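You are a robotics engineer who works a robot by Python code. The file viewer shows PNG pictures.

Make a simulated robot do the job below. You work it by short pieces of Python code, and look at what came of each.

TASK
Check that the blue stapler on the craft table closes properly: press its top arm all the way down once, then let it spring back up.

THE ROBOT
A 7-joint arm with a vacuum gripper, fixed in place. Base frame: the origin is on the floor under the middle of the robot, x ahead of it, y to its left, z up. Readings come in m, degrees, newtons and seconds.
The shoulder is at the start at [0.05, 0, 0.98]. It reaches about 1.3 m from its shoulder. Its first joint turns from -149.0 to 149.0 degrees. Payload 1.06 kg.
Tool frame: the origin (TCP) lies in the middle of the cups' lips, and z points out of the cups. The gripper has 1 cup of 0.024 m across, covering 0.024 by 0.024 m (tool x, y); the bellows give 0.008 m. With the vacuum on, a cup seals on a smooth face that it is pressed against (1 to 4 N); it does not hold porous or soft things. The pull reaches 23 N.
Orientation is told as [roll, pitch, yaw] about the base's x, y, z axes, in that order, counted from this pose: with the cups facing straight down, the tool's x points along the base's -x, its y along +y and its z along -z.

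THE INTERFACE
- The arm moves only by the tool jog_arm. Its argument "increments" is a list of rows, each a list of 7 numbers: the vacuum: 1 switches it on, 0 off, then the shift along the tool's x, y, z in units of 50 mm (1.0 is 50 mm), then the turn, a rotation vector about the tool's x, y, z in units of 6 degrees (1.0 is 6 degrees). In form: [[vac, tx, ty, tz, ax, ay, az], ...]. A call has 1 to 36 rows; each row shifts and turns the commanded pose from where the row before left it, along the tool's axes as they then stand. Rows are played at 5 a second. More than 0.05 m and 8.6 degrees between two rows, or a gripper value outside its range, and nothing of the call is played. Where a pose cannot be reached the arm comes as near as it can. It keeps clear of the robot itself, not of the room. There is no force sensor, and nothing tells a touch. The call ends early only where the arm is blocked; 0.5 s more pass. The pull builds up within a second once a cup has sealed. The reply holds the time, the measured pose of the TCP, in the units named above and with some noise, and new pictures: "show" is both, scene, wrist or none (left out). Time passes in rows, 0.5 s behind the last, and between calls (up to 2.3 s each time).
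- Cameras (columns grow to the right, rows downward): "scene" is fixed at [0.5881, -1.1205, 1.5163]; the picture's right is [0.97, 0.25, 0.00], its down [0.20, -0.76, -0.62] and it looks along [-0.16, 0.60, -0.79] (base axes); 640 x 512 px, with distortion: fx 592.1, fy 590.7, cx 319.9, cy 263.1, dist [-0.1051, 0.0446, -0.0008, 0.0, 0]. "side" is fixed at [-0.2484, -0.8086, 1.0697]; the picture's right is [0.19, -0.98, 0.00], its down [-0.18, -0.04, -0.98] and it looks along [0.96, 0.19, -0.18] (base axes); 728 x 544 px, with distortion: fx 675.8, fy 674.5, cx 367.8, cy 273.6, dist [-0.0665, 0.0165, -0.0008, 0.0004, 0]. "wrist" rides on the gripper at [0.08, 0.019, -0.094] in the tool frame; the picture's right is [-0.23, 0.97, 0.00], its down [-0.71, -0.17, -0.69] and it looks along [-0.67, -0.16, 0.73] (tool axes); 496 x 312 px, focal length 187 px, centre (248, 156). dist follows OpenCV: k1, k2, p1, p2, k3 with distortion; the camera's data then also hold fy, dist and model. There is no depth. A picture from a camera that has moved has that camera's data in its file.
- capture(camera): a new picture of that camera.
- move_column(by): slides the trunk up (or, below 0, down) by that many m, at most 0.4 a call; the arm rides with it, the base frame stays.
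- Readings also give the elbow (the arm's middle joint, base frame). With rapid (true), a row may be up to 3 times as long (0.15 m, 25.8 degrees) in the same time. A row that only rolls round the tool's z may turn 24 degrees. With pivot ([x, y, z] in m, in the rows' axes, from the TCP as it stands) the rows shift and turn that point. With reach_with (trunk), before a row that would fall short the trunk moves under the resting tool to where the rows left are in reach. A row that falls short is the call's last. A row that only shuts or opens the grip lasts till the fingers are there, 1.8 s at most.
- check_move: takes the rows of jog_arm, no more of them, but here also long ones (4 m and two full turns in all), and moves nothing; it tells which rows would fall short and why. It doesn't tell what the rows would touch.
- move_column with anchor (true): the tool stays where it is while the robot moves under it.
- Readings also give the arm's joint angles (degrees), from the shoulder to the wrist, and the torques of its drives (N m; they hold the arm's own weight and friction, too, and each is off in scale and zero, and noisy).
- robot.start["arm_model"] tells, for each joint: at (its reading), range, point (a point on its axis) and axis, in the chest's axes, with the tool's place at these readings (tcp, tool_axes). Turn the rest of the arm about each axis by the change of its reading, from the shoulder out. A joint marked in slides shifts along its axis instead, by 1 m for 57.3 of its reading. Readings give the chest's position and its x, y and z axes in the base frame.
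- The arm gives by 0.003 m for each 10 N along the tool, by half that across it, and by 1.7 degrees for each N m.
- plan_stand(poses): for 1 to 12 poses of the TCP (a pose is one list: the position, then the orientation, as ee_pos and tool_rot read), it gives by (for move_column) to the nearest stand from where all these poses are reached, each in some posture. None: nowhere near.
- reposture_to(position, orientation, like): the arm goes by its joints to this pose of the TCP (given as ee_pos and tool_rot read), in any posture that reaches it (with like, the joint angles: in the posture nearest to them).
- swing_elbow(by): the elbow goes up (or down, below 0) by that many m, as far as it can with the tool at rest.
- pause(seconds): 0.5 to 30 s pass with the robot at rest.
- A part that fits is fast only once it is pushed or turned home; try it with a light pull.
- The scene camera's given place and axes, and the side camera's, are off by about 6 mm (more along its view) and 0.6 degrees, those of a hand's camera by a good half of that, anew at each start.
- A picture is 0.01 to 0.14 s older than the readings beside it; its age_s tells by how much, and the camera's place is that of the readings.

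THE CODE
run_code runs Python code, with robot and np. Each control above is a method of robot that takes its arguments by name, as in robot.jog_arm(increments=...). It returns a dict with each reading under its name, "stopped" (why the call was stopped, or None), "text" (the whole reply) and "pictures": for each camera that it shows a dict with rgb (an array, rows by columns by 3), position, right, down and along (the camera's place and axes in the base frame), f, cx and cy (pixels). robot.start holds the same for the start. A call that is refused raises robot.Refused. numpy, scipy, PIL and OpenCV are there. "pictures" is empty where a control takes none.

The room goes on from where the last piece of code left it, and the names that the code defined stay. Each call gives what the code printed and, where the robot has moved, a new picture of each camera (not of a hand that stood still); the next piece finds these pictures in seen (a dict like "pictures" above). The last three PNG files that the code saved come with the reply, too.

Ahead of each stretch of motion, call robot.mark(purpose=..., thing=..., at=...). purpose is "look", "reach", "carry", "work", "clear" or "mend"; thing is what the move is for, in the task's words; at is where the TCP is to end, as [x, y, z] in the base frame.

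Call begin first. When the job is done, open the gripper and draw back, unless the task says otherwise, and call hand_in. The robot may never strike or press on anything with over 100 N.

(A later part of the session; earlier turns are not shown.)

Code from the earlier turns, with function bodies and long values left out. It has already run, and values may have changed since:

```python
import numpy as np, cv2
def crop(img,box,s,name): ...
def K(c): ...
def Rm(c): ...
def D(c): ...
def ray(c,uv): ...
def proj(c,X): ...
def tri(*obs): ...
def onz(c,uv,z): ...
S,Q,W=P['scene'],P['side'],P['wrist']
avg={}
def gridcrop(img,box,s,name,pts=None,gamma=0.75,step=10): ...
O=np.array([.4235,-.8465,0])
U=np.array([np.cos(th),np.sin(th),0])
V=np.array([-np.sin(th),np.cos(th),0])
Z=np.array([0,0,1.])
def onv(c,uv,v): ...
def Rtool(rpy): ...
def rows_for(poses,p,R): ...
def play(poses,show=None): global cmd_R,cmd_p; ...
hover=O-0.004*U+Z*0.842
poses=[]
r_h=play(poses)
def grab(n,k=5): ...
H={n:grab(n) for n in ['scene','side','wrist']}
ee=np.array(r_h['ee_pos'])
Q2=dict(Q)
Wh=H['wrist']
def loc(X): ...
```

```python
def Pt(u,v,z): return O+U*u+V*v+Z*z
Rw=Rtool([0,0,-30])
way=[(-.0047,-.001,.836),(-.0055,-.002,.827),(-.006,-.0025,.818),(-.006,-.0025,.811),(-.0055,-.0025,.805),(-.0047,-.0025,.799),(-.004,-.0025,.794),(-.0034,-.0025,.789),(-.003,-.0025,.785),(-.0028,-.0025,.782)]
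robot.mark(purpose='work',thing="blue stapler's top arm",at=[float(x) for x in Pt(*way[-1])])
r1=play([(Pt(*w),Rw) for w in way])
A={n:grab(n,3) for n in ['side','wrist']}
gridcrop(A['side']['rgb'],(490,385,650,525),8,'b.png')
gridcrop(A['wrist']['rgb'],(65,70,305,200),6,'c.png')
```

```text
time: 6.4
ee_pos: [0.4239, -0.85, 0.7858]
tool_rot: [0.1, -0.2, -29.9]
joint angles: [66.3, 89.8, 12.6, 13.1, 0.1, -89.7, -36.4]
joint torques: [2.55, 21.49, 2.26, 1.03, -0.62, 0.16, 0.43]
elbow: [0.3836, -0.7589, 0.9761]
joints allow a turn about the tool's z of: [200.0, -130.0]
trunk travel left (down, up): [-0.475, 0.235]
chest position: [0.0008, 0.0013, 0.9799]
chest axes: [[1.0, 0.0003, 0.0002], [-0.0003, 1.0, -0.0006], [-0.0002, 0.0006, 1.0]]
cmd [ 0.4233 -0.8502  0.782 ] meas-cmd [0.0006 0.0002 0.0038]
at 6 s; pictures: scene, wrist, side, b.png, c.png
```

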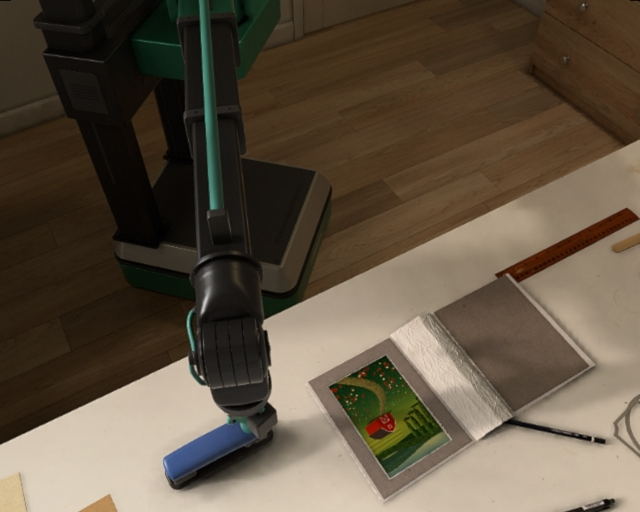

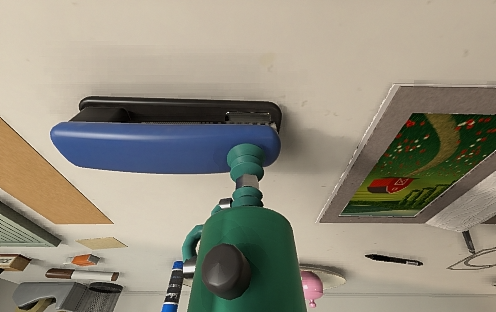

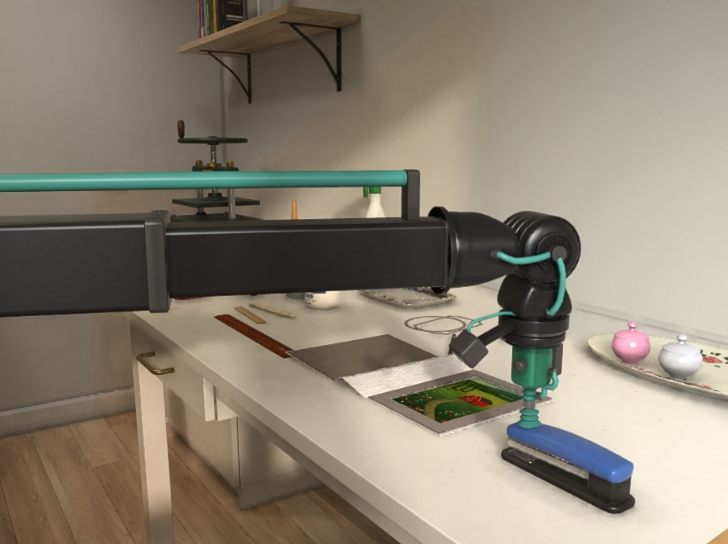

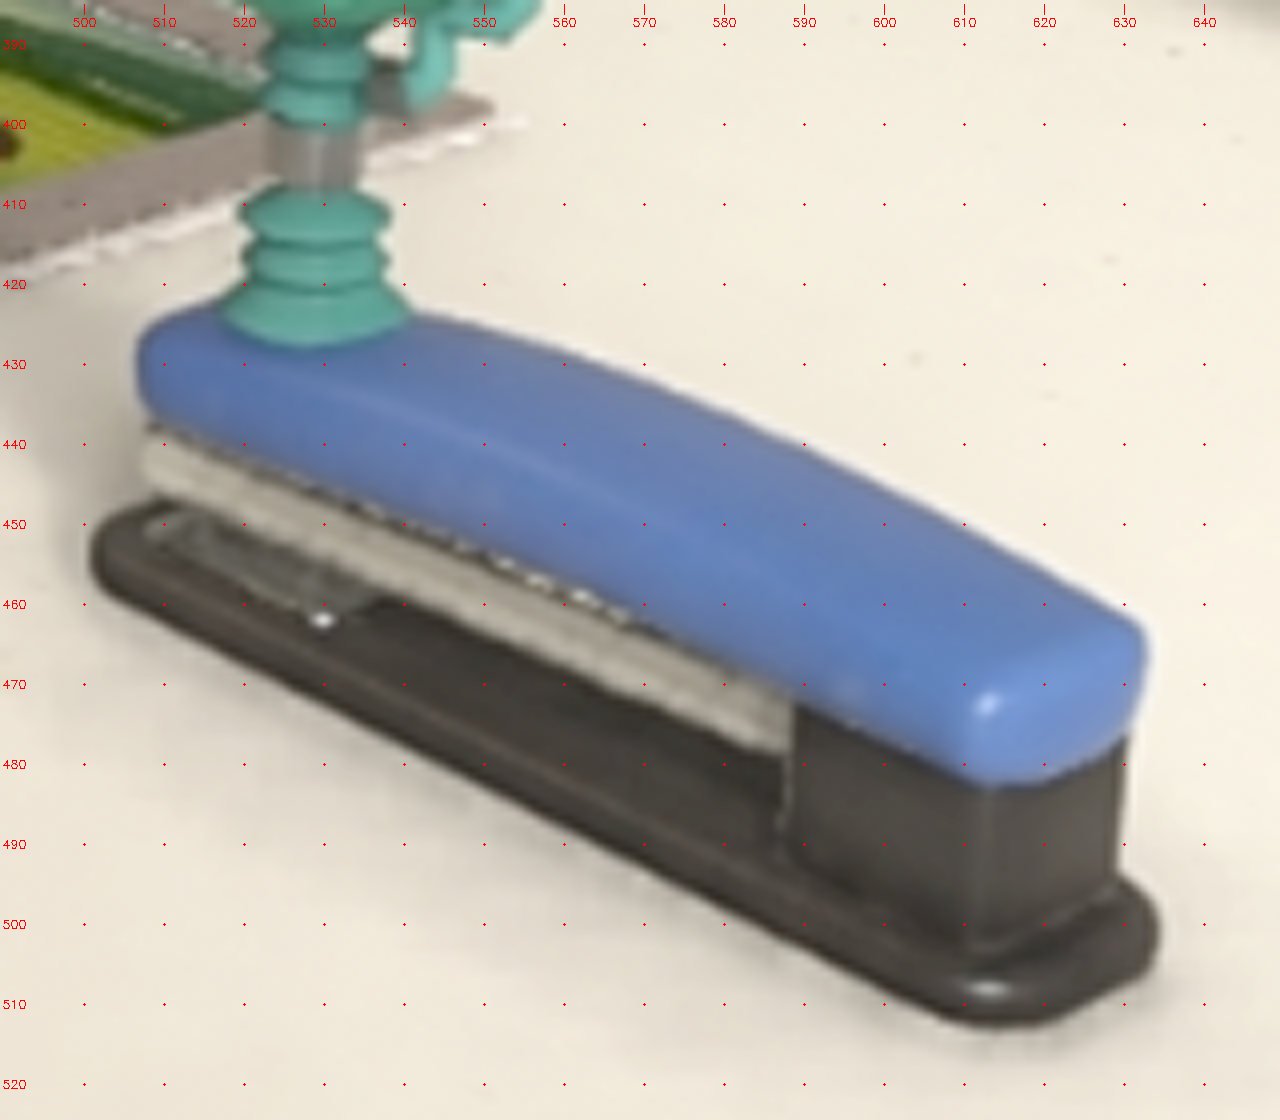

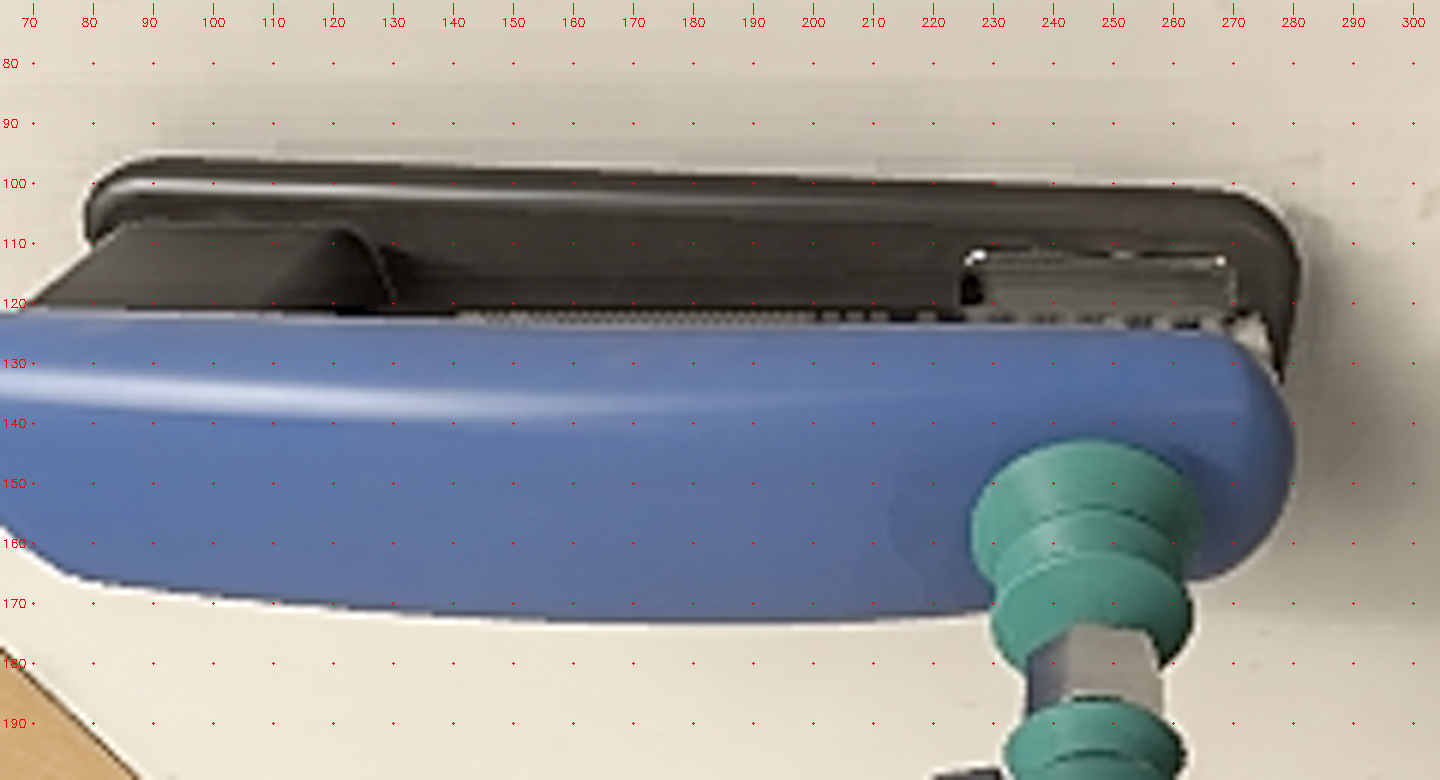

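```python
way=[(-.0027,-.0025,.778),(-.0026,-.0025,.774),(-.0025,-.0025,.771)]
robot.mark(purpose='work',thing="blue stapler's top arm",at=[float(x) for x in Pt(*way[-1])])
r2=play([(Pt(*w),Rw) for w in way])
A2={n:grab(n,3) for n in ['side','wrist']}
gridcrop(A2['side']['rgb'],(490,385,650,525),8,'b.png')
gridcrop(A2['wrist']['rgb'],(65,70,305,200),6,'c.png')
```

```text
time: 7.2
ee_pos: [0.4251, -0.8485, 0.7821]
tool_rot: [-0.2, -0.4, -29.7]
joint angles: [66.2, 89.6, 12.6, 13.1, 0.0, -89.3, -36.4]
joint torques: [5.23, 5.6, -0.33, -1.19, -1.0, -0.24, 0.3]
elbow: [0.3846, -0.7558, 0.9756]
joints allow a turn about the tool's z of: [200.0, -130.0]
trunk travel left (down, up): [-0.475, 0.235]
chest position: [-0.001, 0.0011, 0.9806]
chest axes: [[1.0, 0.0004, 0.0007], [-0.0004, 1.0, -0.002], [-0.0007, 0.002, 1.0]]
cmd [ 0.4235 -0.85    0.771 ] meas-cmd [0.0016 0.0015 0.0111]
at 7 s; pictures: scene, wrist, side, b.png, c.png
```

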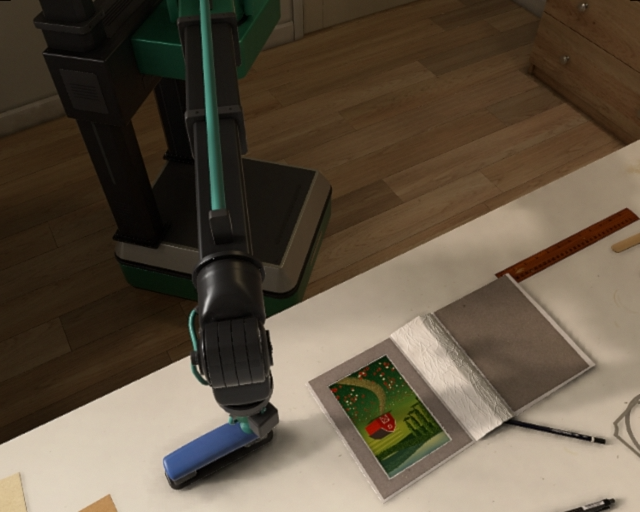

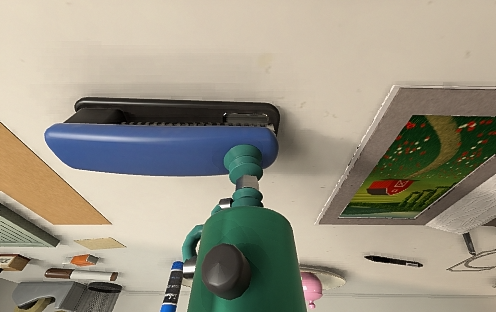

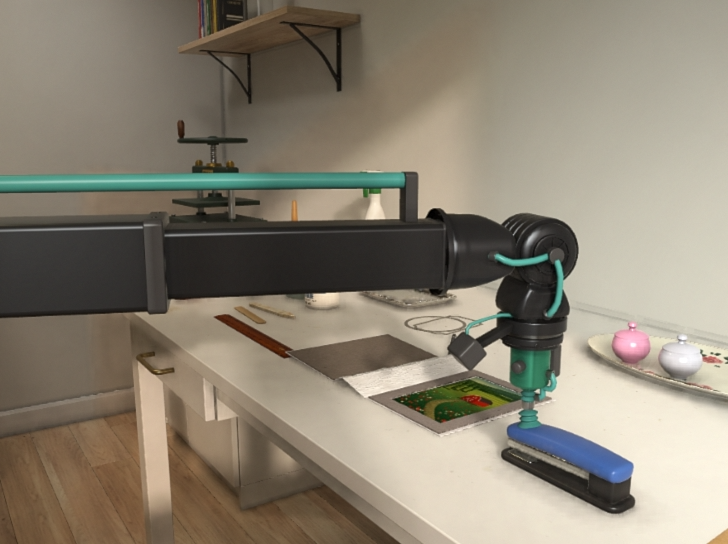

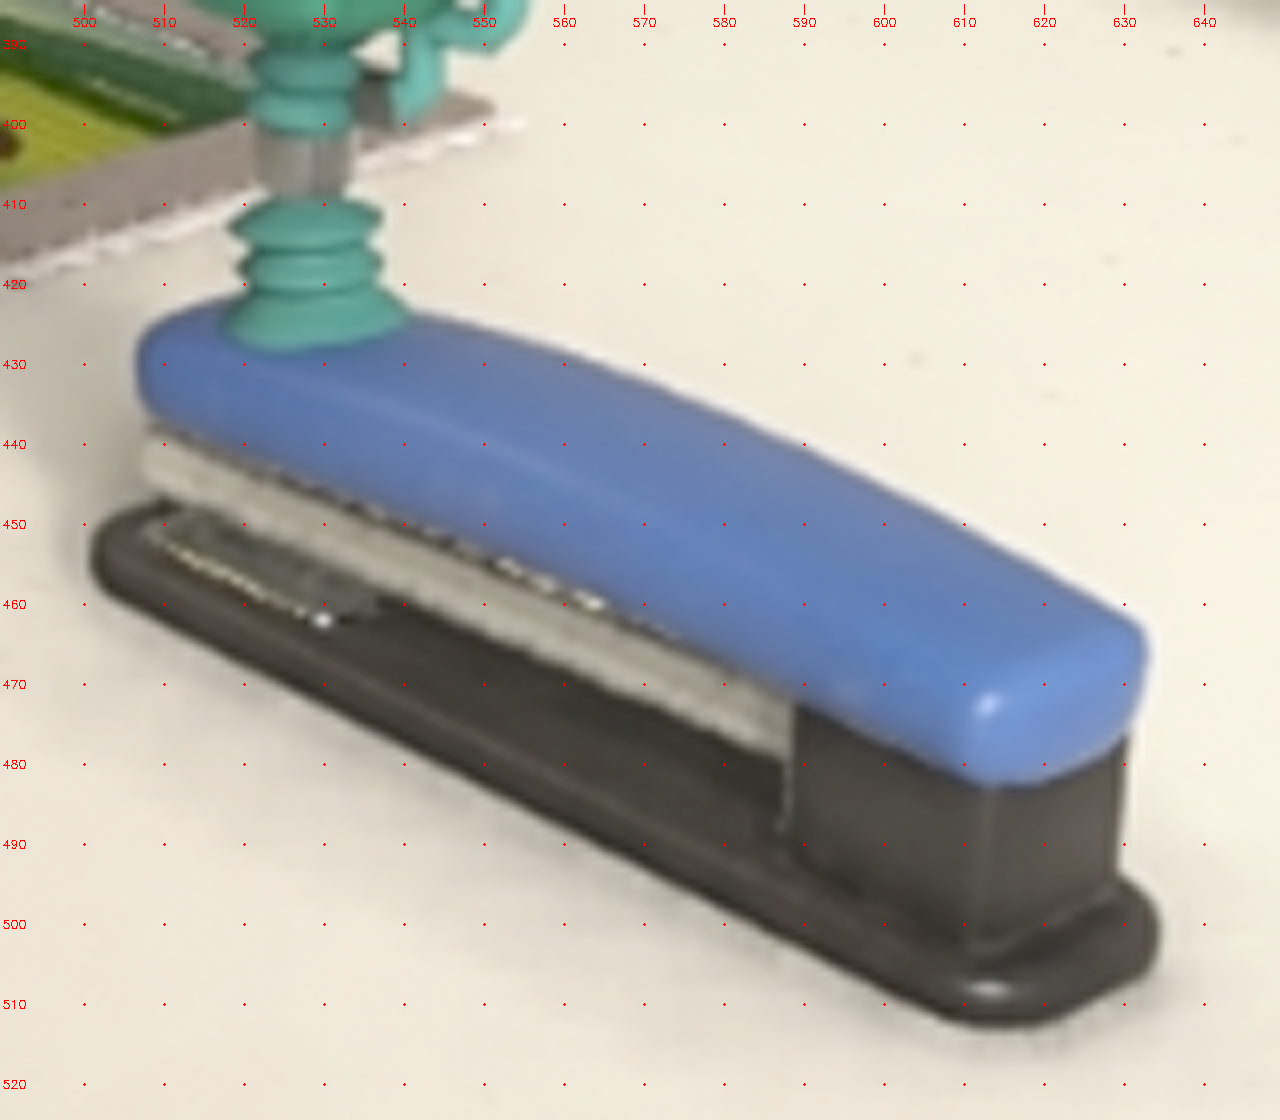

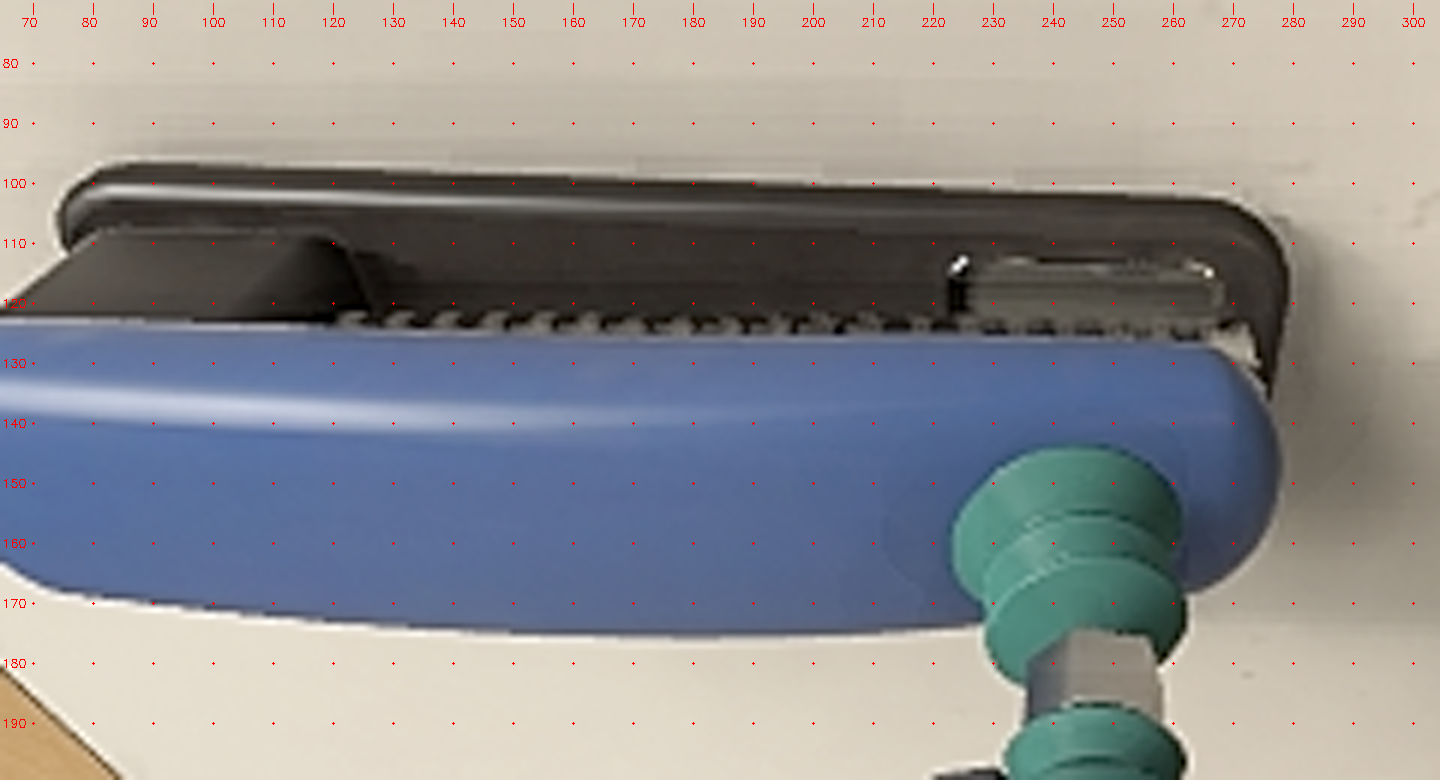

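```python
A3=grab('side',8)
def edge_top(img,col,r0,r1):
    x=img[r0:r1,col-1:col+2].astype(float).mean(1); b=x[:,2]-x[:,0]
    lo,hi=b[:2].mean(),b[-2:].mean(); return r0+np.sum((hi-b)/(hi-lo))-.5
for col,(a,b) in {550:(405,432),560:(410,436),580:(422,443),600:(434,454)}.items():
    print(col,[round(edge_top(im,col,a,b),2) for im in [H['side']['rgb'],A['side']['rgb'],A2['side']['rgb'],A3['rgb']]])
print('mag lower edge now')
for uv in [(508,444.5),(530,454.5),(550,463.5),(570,472),(587,479)]: print(onv(Q2,uv,.0065),onv(Q2,uv,.009))
print('cap lower edge now')
for uv in [(510,437.5),(530,446),(550,454.5),(570,463.2),(590,472),(608,480.5)]: print(onv(Q2,uv,.0115))
print('cap lower edge open')
for uv in [(510,420.5),(530,432),(550,444),(570,456.5),(590,469),(610,482.5)]: print(onv(Q2,uv,.0115))
gridcrop(A3['rgb'],(495,415,565,475),18,'b.png',gamma=.6)
SS=grab('scene',6);gridcrop(SS['rgb'],(150,395,290,500),9,'a.png',gamma=.55)
```

```text
550 [np.float64(414.65), np.float64(426.23), np.float64(426.25), np.float64(426.14)]
560 [np.float64(418.6), np.float64(429.08), np.float64(429.09), np.float64(429.1)]
580 [np.float64(428.83), np.float64(436.58), np.float64(436.58), np.float64(436.6)]
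600 [np.float64(441.27), np.float64(445.99), np.float64(446.01), np.float64(446.04)]
mag lower edge now
[0.0164 0.0065 0.7649] [0.0141 0.009  0.7664]
[-0.0142  0.0065  0.7654] [-0.0164  0.009   0.7669]
[-0.0403  0.0065  0.7659] [-0.0424  0.009   0.7674]
[-0.065   0.0065  0.7669] [-0.0669  0.009   0.7684]
[-0.0848  0.0065  0.7679] [-0.0866  0.009   0.7694]
cap lower edge now
[0.0095 0.0115 0.7767]
[-0.0179  0.0115  0.7775]
[-0.0437  0.0115  0.7782]
[-0.068   0.0115  0.7787]
[-0.0911  0.0115  0.7791]
[-0.1108  0.0115  0.7788]
cap lower edge open
[0.0107 0.0115 0.7951]
[-0.0169  0.0115  0.7922]
[-0.0429  0.0115  0.789 ]
[-0.0675  0.0115  0.7854]
[-0.0908  0.0115  0.782 ]
[-0.113   0.0115  0.7778]
at 7 s; pictures: b.png, a.png
```

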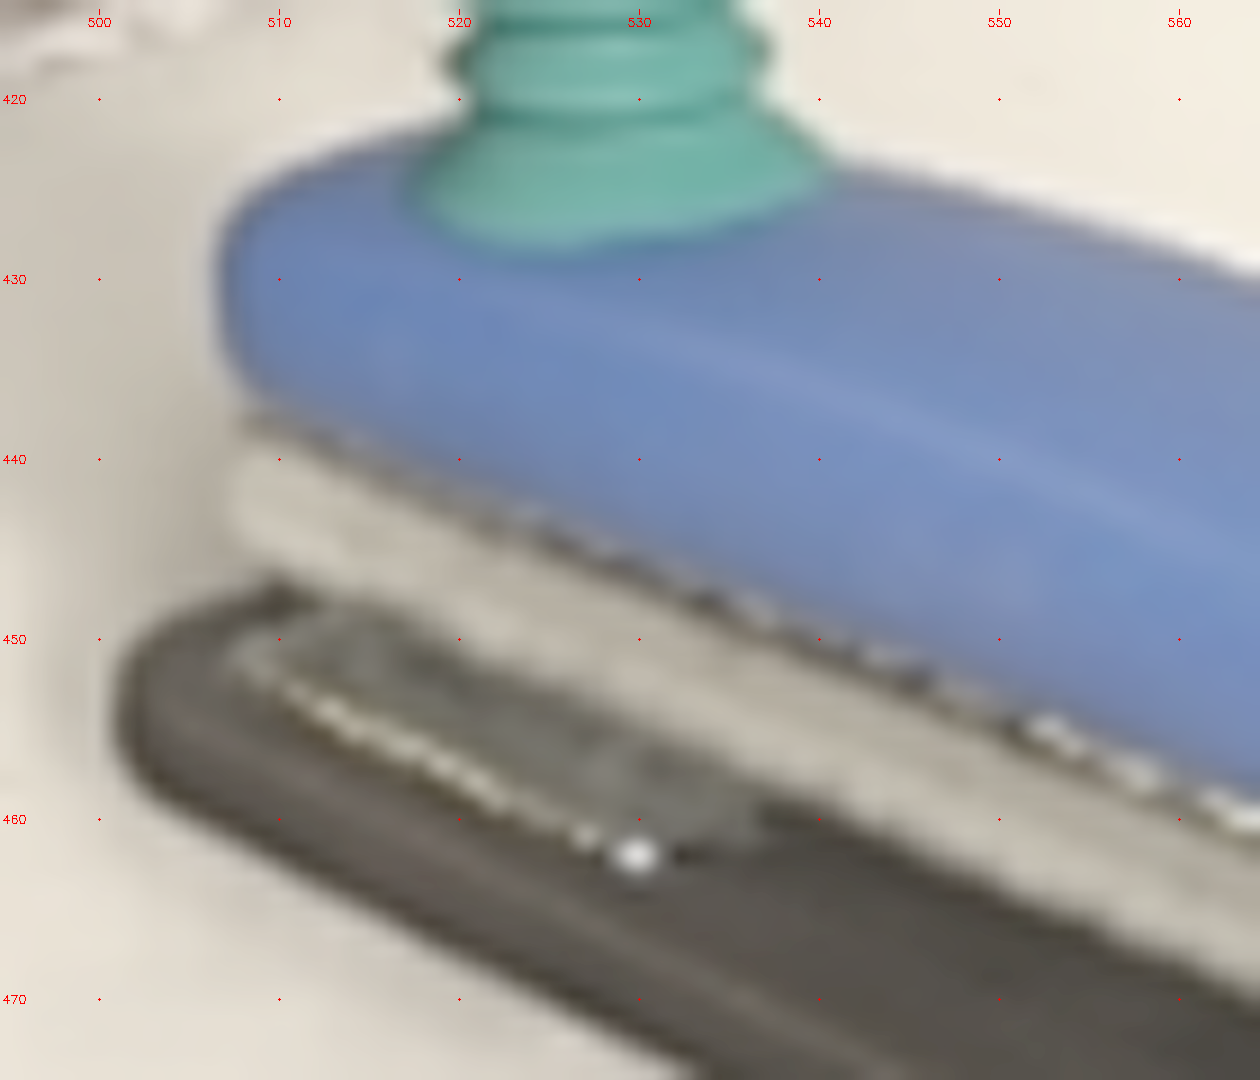

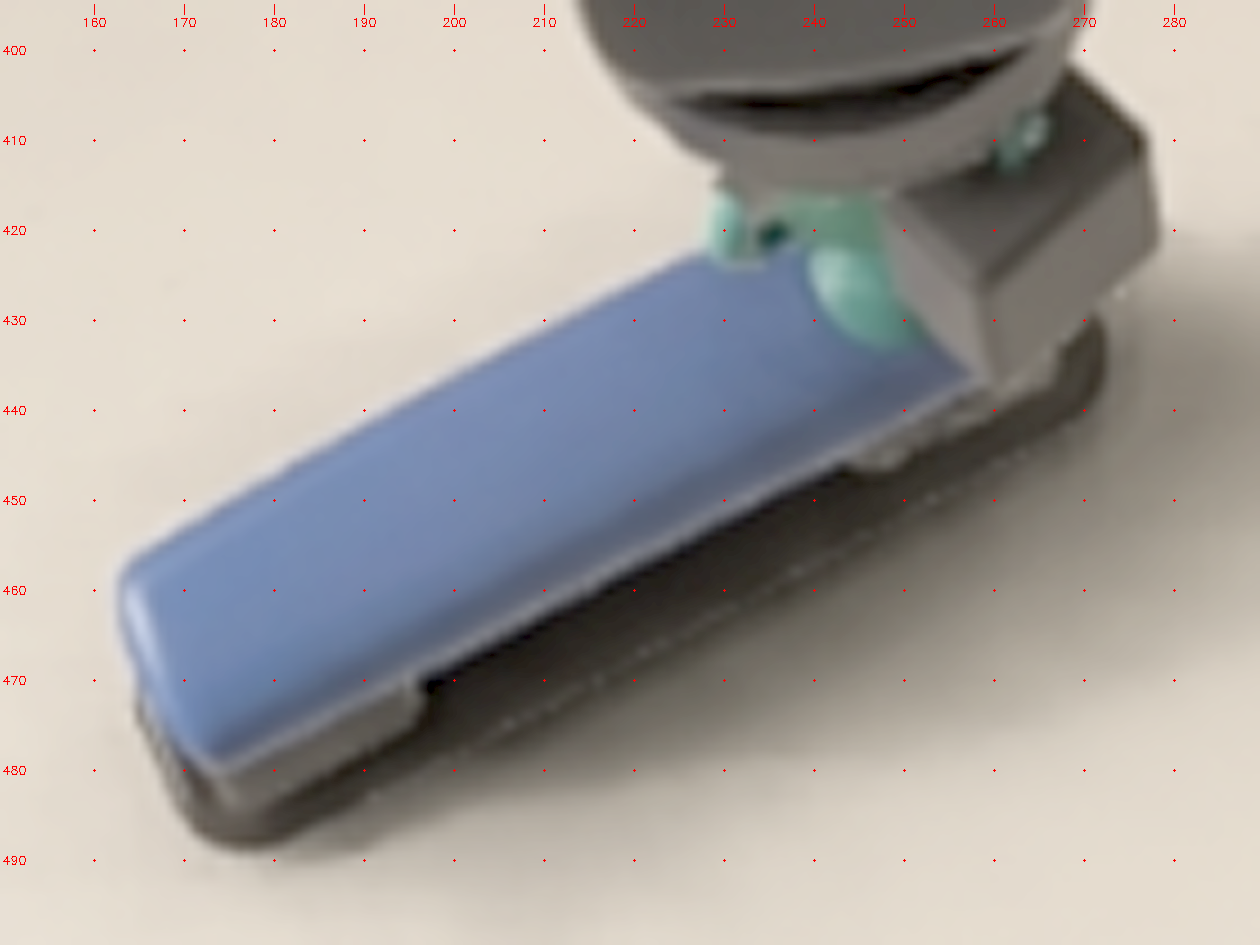

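```python
print(loc(tri((A2['wrist'],(272.5,123.5)),(Q2,(507.5,444.5)))[0]),loc(tri((A2['wrist'],(222.5,112.5)),(Q2,(529.8,462.5)))[0]))
way=[(-.003,-.0025,.767),(-.0035,-.0025,.7635),(-.004,-.0025,.761)]
robot.mark(purpose='work',thing="blue stapler's top arm",at=[float(x) for x in Pt(*way[-1])])
r3=play([(Pt(*w),Rw) for w in way])
A4={n:grab(n,4) for n in ['side','wrist']}
for col,(a,b) in {550:(405,432),560:(410,436),580:(422,443),600:(434,454)}.items():
    print(col,[round(float(edge_top(im,col,a,b+4)),2) for im in [H['side']['rgb'],A['side']['rgb'],A3['rgb'],A4['side']['rgb']]])
gridcrop(A4['side']['rgb'],(490,385,650,525),8,'b.png')
gridcrop(A4['wrist']['rgb'],(65,70,305,200),6,'c.png')
```

```text
[0.0193 0.0035 0.7633] [-0.017   0.0087  0.7585]
time: 8.0
ee_pos: [0.4251, -0.8486, 0.7816]
tool_rot: [-0.4, -0.5, -29.8]
joint angles: [66.2, 89.5, 12.6, 13.1, 0.0, -89.1, -36.4]
joint torques: [9.68, -10.96, -0.29, -1.98, -1.48, -0.15, 0.28]
elbow: [0.3869, -0.7583, 0.9716]
joints allow a turn about the tool's z of: [200.0, -130.0]
trunk travel left (down, up): [-0.475, 0.235]
chest position: [-0.0006, 0.0026, 0.9806]
chest axes: [[1.0, 0.0004, 0.0012], [-0.0004, 1.0, -0.0036], [-0.0012, 0.0036, 1.0]]
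cmd [ 0.4225 -0.8511  0.761 ] meas-cmd [0.0026 0.0025 0.0206]
550 [413.41, 426.92, 426.84, 426.97]
560 [419.02, 429.77, 429.76, 429.8]
580 [429.97, 437.21, 437.2, 437.28]
600 [441.91, 446.71, 446.77, 446.81]
at 8 s; pictures: scene, wrist, side, b.png, c.png
```

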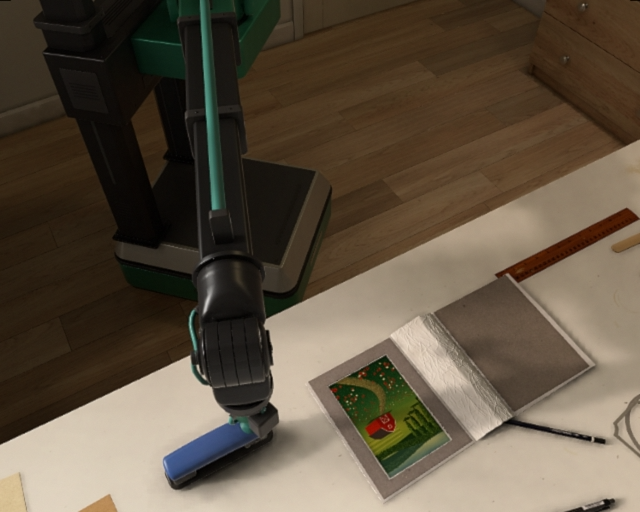

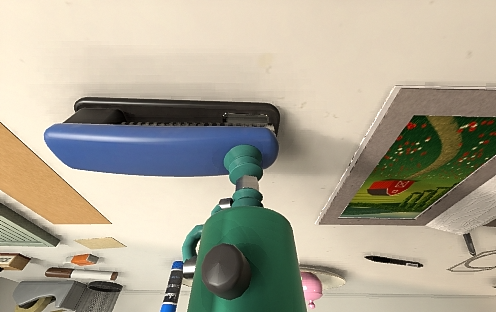

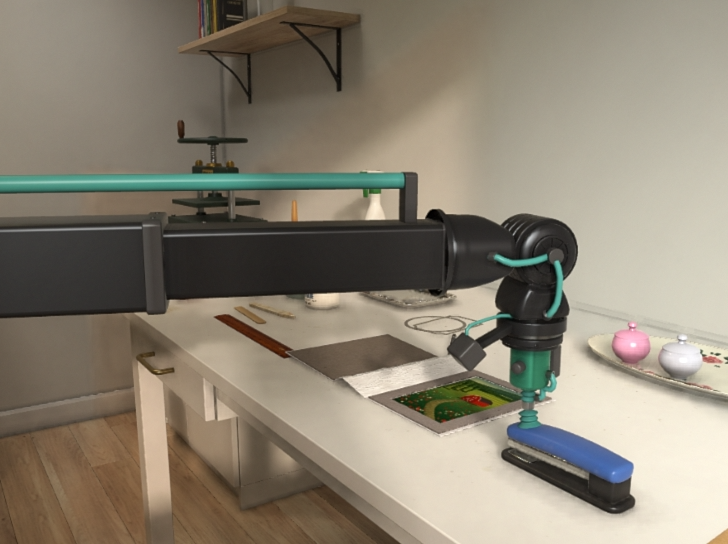

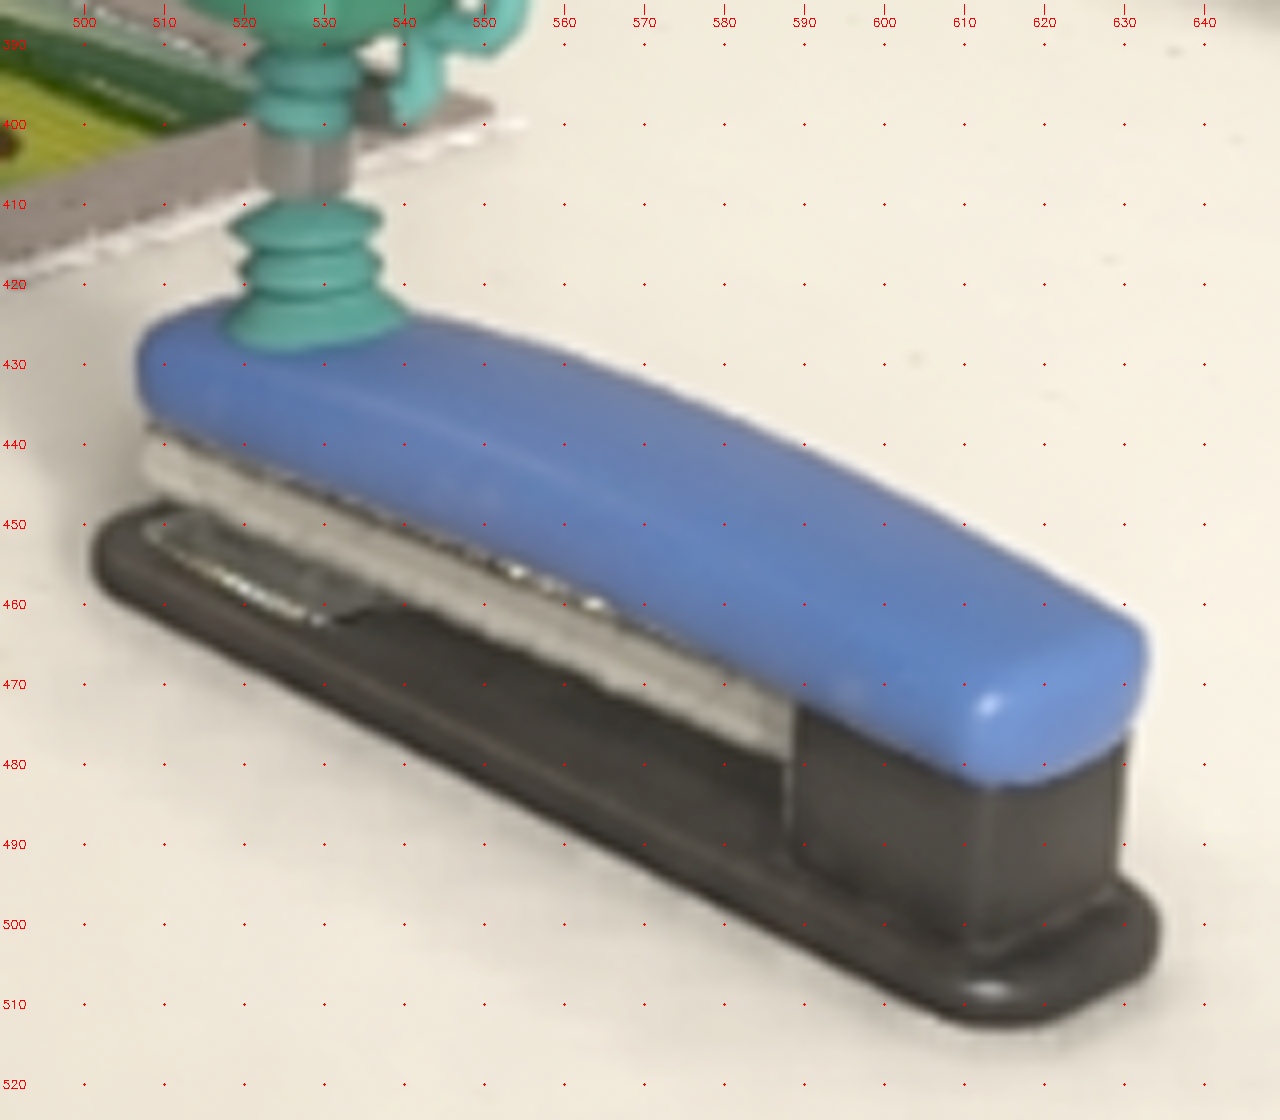

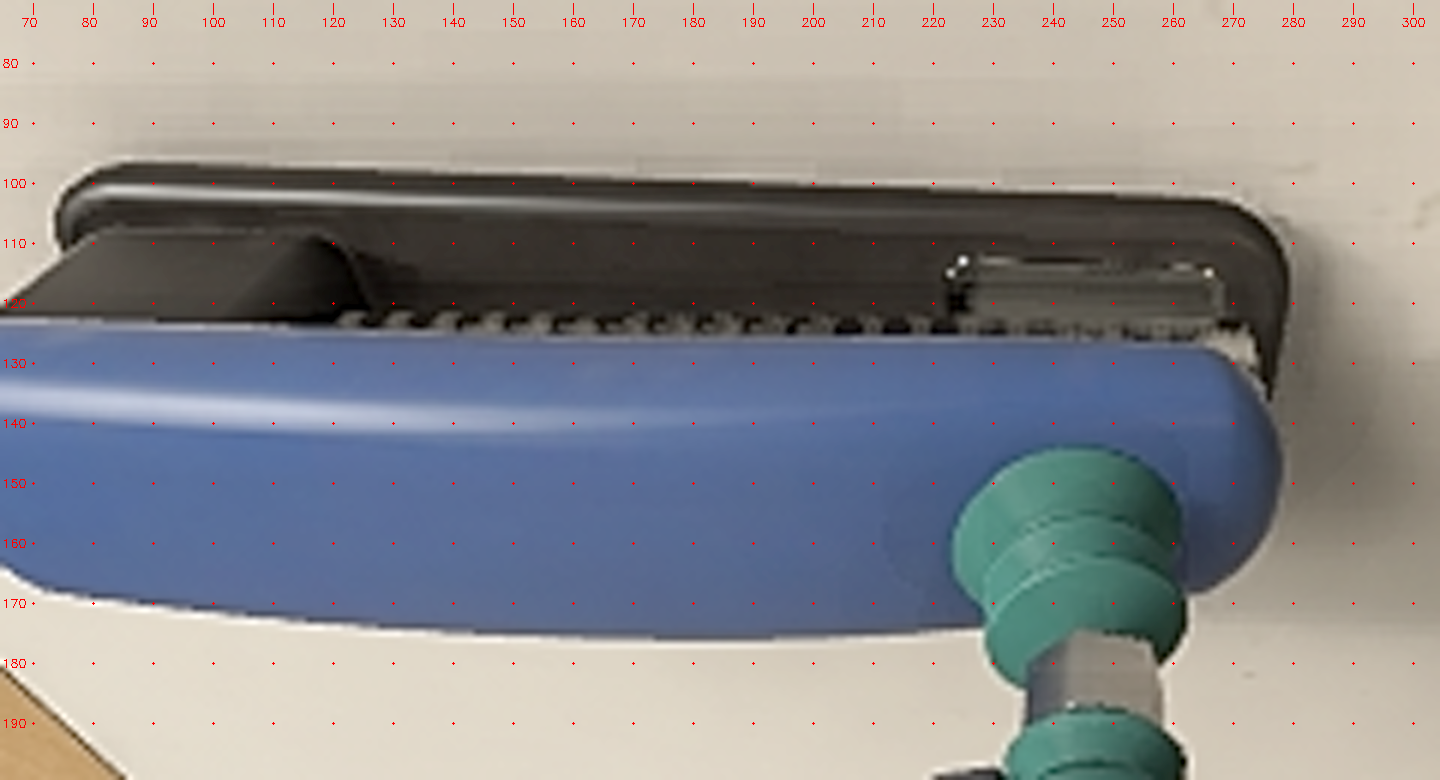

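```python
way=[(-.003,-.0025,.769),(-.003,-.0025,.780),(-.0037,-.0025,.792),(-.0055,-.0025,.805),(-.006,-.0025,.821),(-.006,-.001,.845),(-.006,.004,.875),(-.006,.012,.903),(-.006,.019,.922),(-.006,.022,.930)]
robot.mark(purpose='clear',thing='blue stapler',at=[float(x) for x in Pt(*way[-1])])
r4=play([(Pt(*w),Rw) for w in way])
E={n:grab(n,5) for n in ['side','scene']}
for col,(a,b) in {550:(405,432),560:(410,436),580:(422,443),600:(434,454)}.items():
    print(col,[round(float(edge_top(im,col,a,b)),2) for im in [avg['side'],E['side']['rgb']]])
gridcrop(np.vstack([avg['side'][395:525,490:650],E['side']['rgb'][395:525,490:650]]),(0,0,160,260),4,'b.png',step=20)
gridcrop(np.vstack([avg['scene'][395:500,150:290],E['scene']['rgb'][395:500,150:290]]),(0,0,140,210),5,'a.png',step=20)
```

```text
time: 10.4
ee_pos: [0.4027, -0.8361, 0.9308]
tool_rot: [0.2, -0.1, -29.9]
joint angles: [67.2, 99.0, 12.3, 12.8, 0.2, -99.0, -37.2]
joint torques: [-0.6, 26.43, 5.65, 2.13, -0.05, -0.19, 0.38]
elbow: [0.3613, -0.7445, 1.1101]
joints allow a turn about the tool's z of: [210.0, -130.0]
trunk travel left (down, up): [-0.475, 0.235]
chest position: [0.0005, -0.0005, 0.9785]
chest axes: [[1.0, 0.0001, 0.0001], [-0.0001, 1.0, 0.0], [-0.0001, 0.0, 1.0]]
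cmd [ 0.4036 -0.8353  0.93  ] meas-cmd [-0.0009 -0.0008  0.0008]
550 [414.74, 414.58]
560 [418.55, 418.56]
580 [428.82, 428.78]
600 [441.3, 441.3]
at 10 s; pictures: scene, wrist, side, b.png, a.png
```

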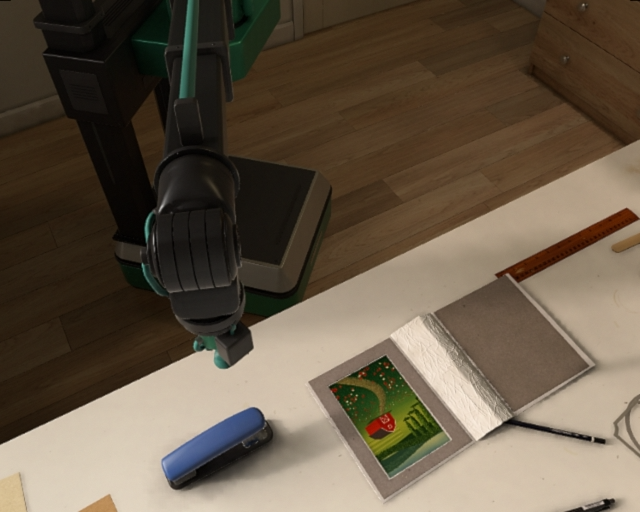

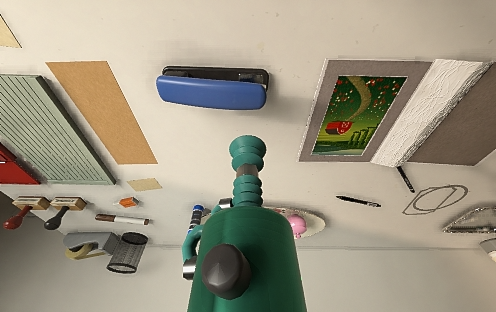

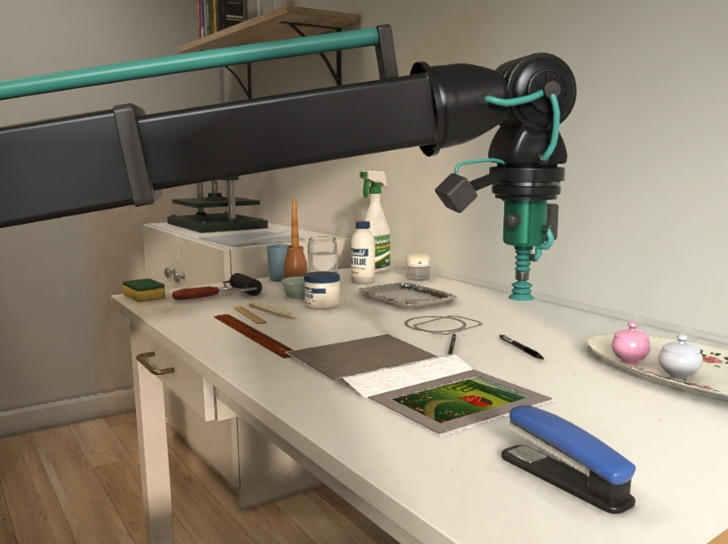

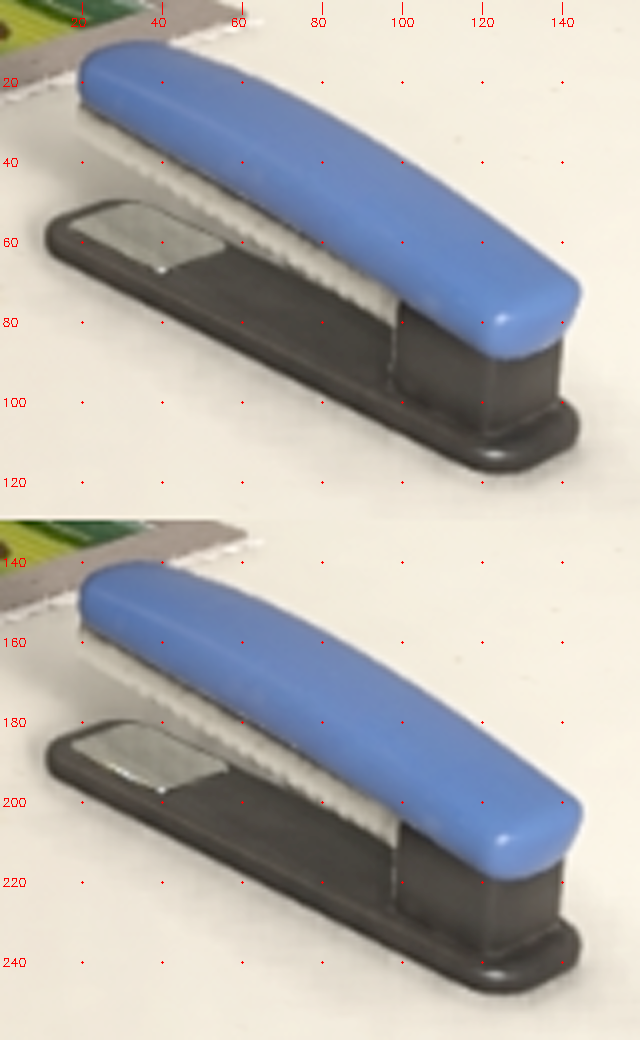

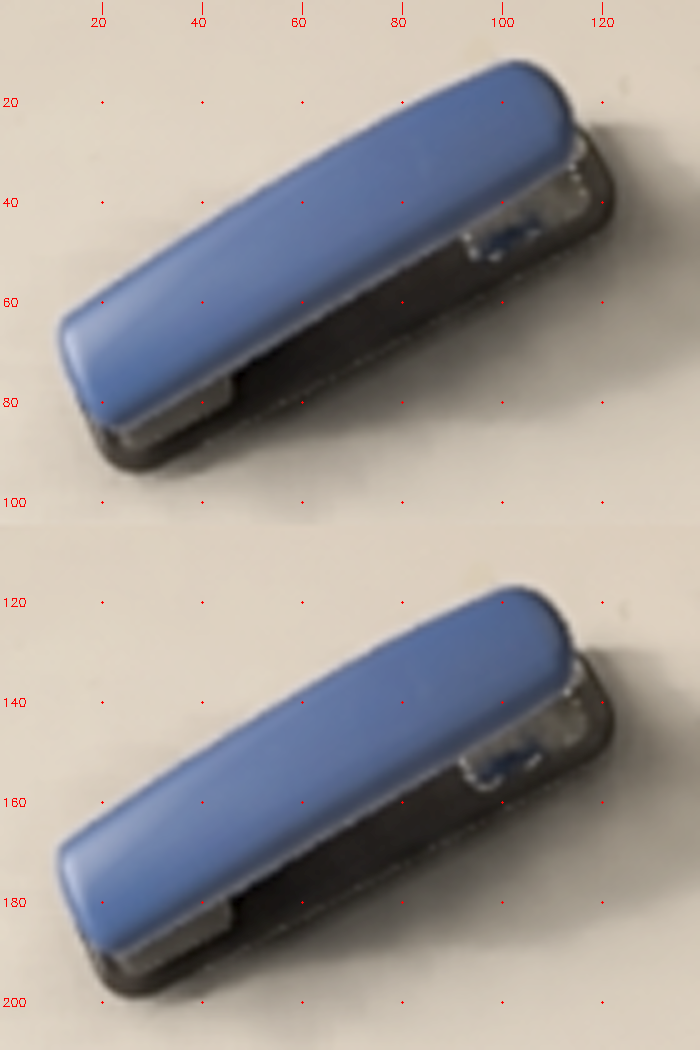

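Request:
hand_in()

```text
Handed in.
```

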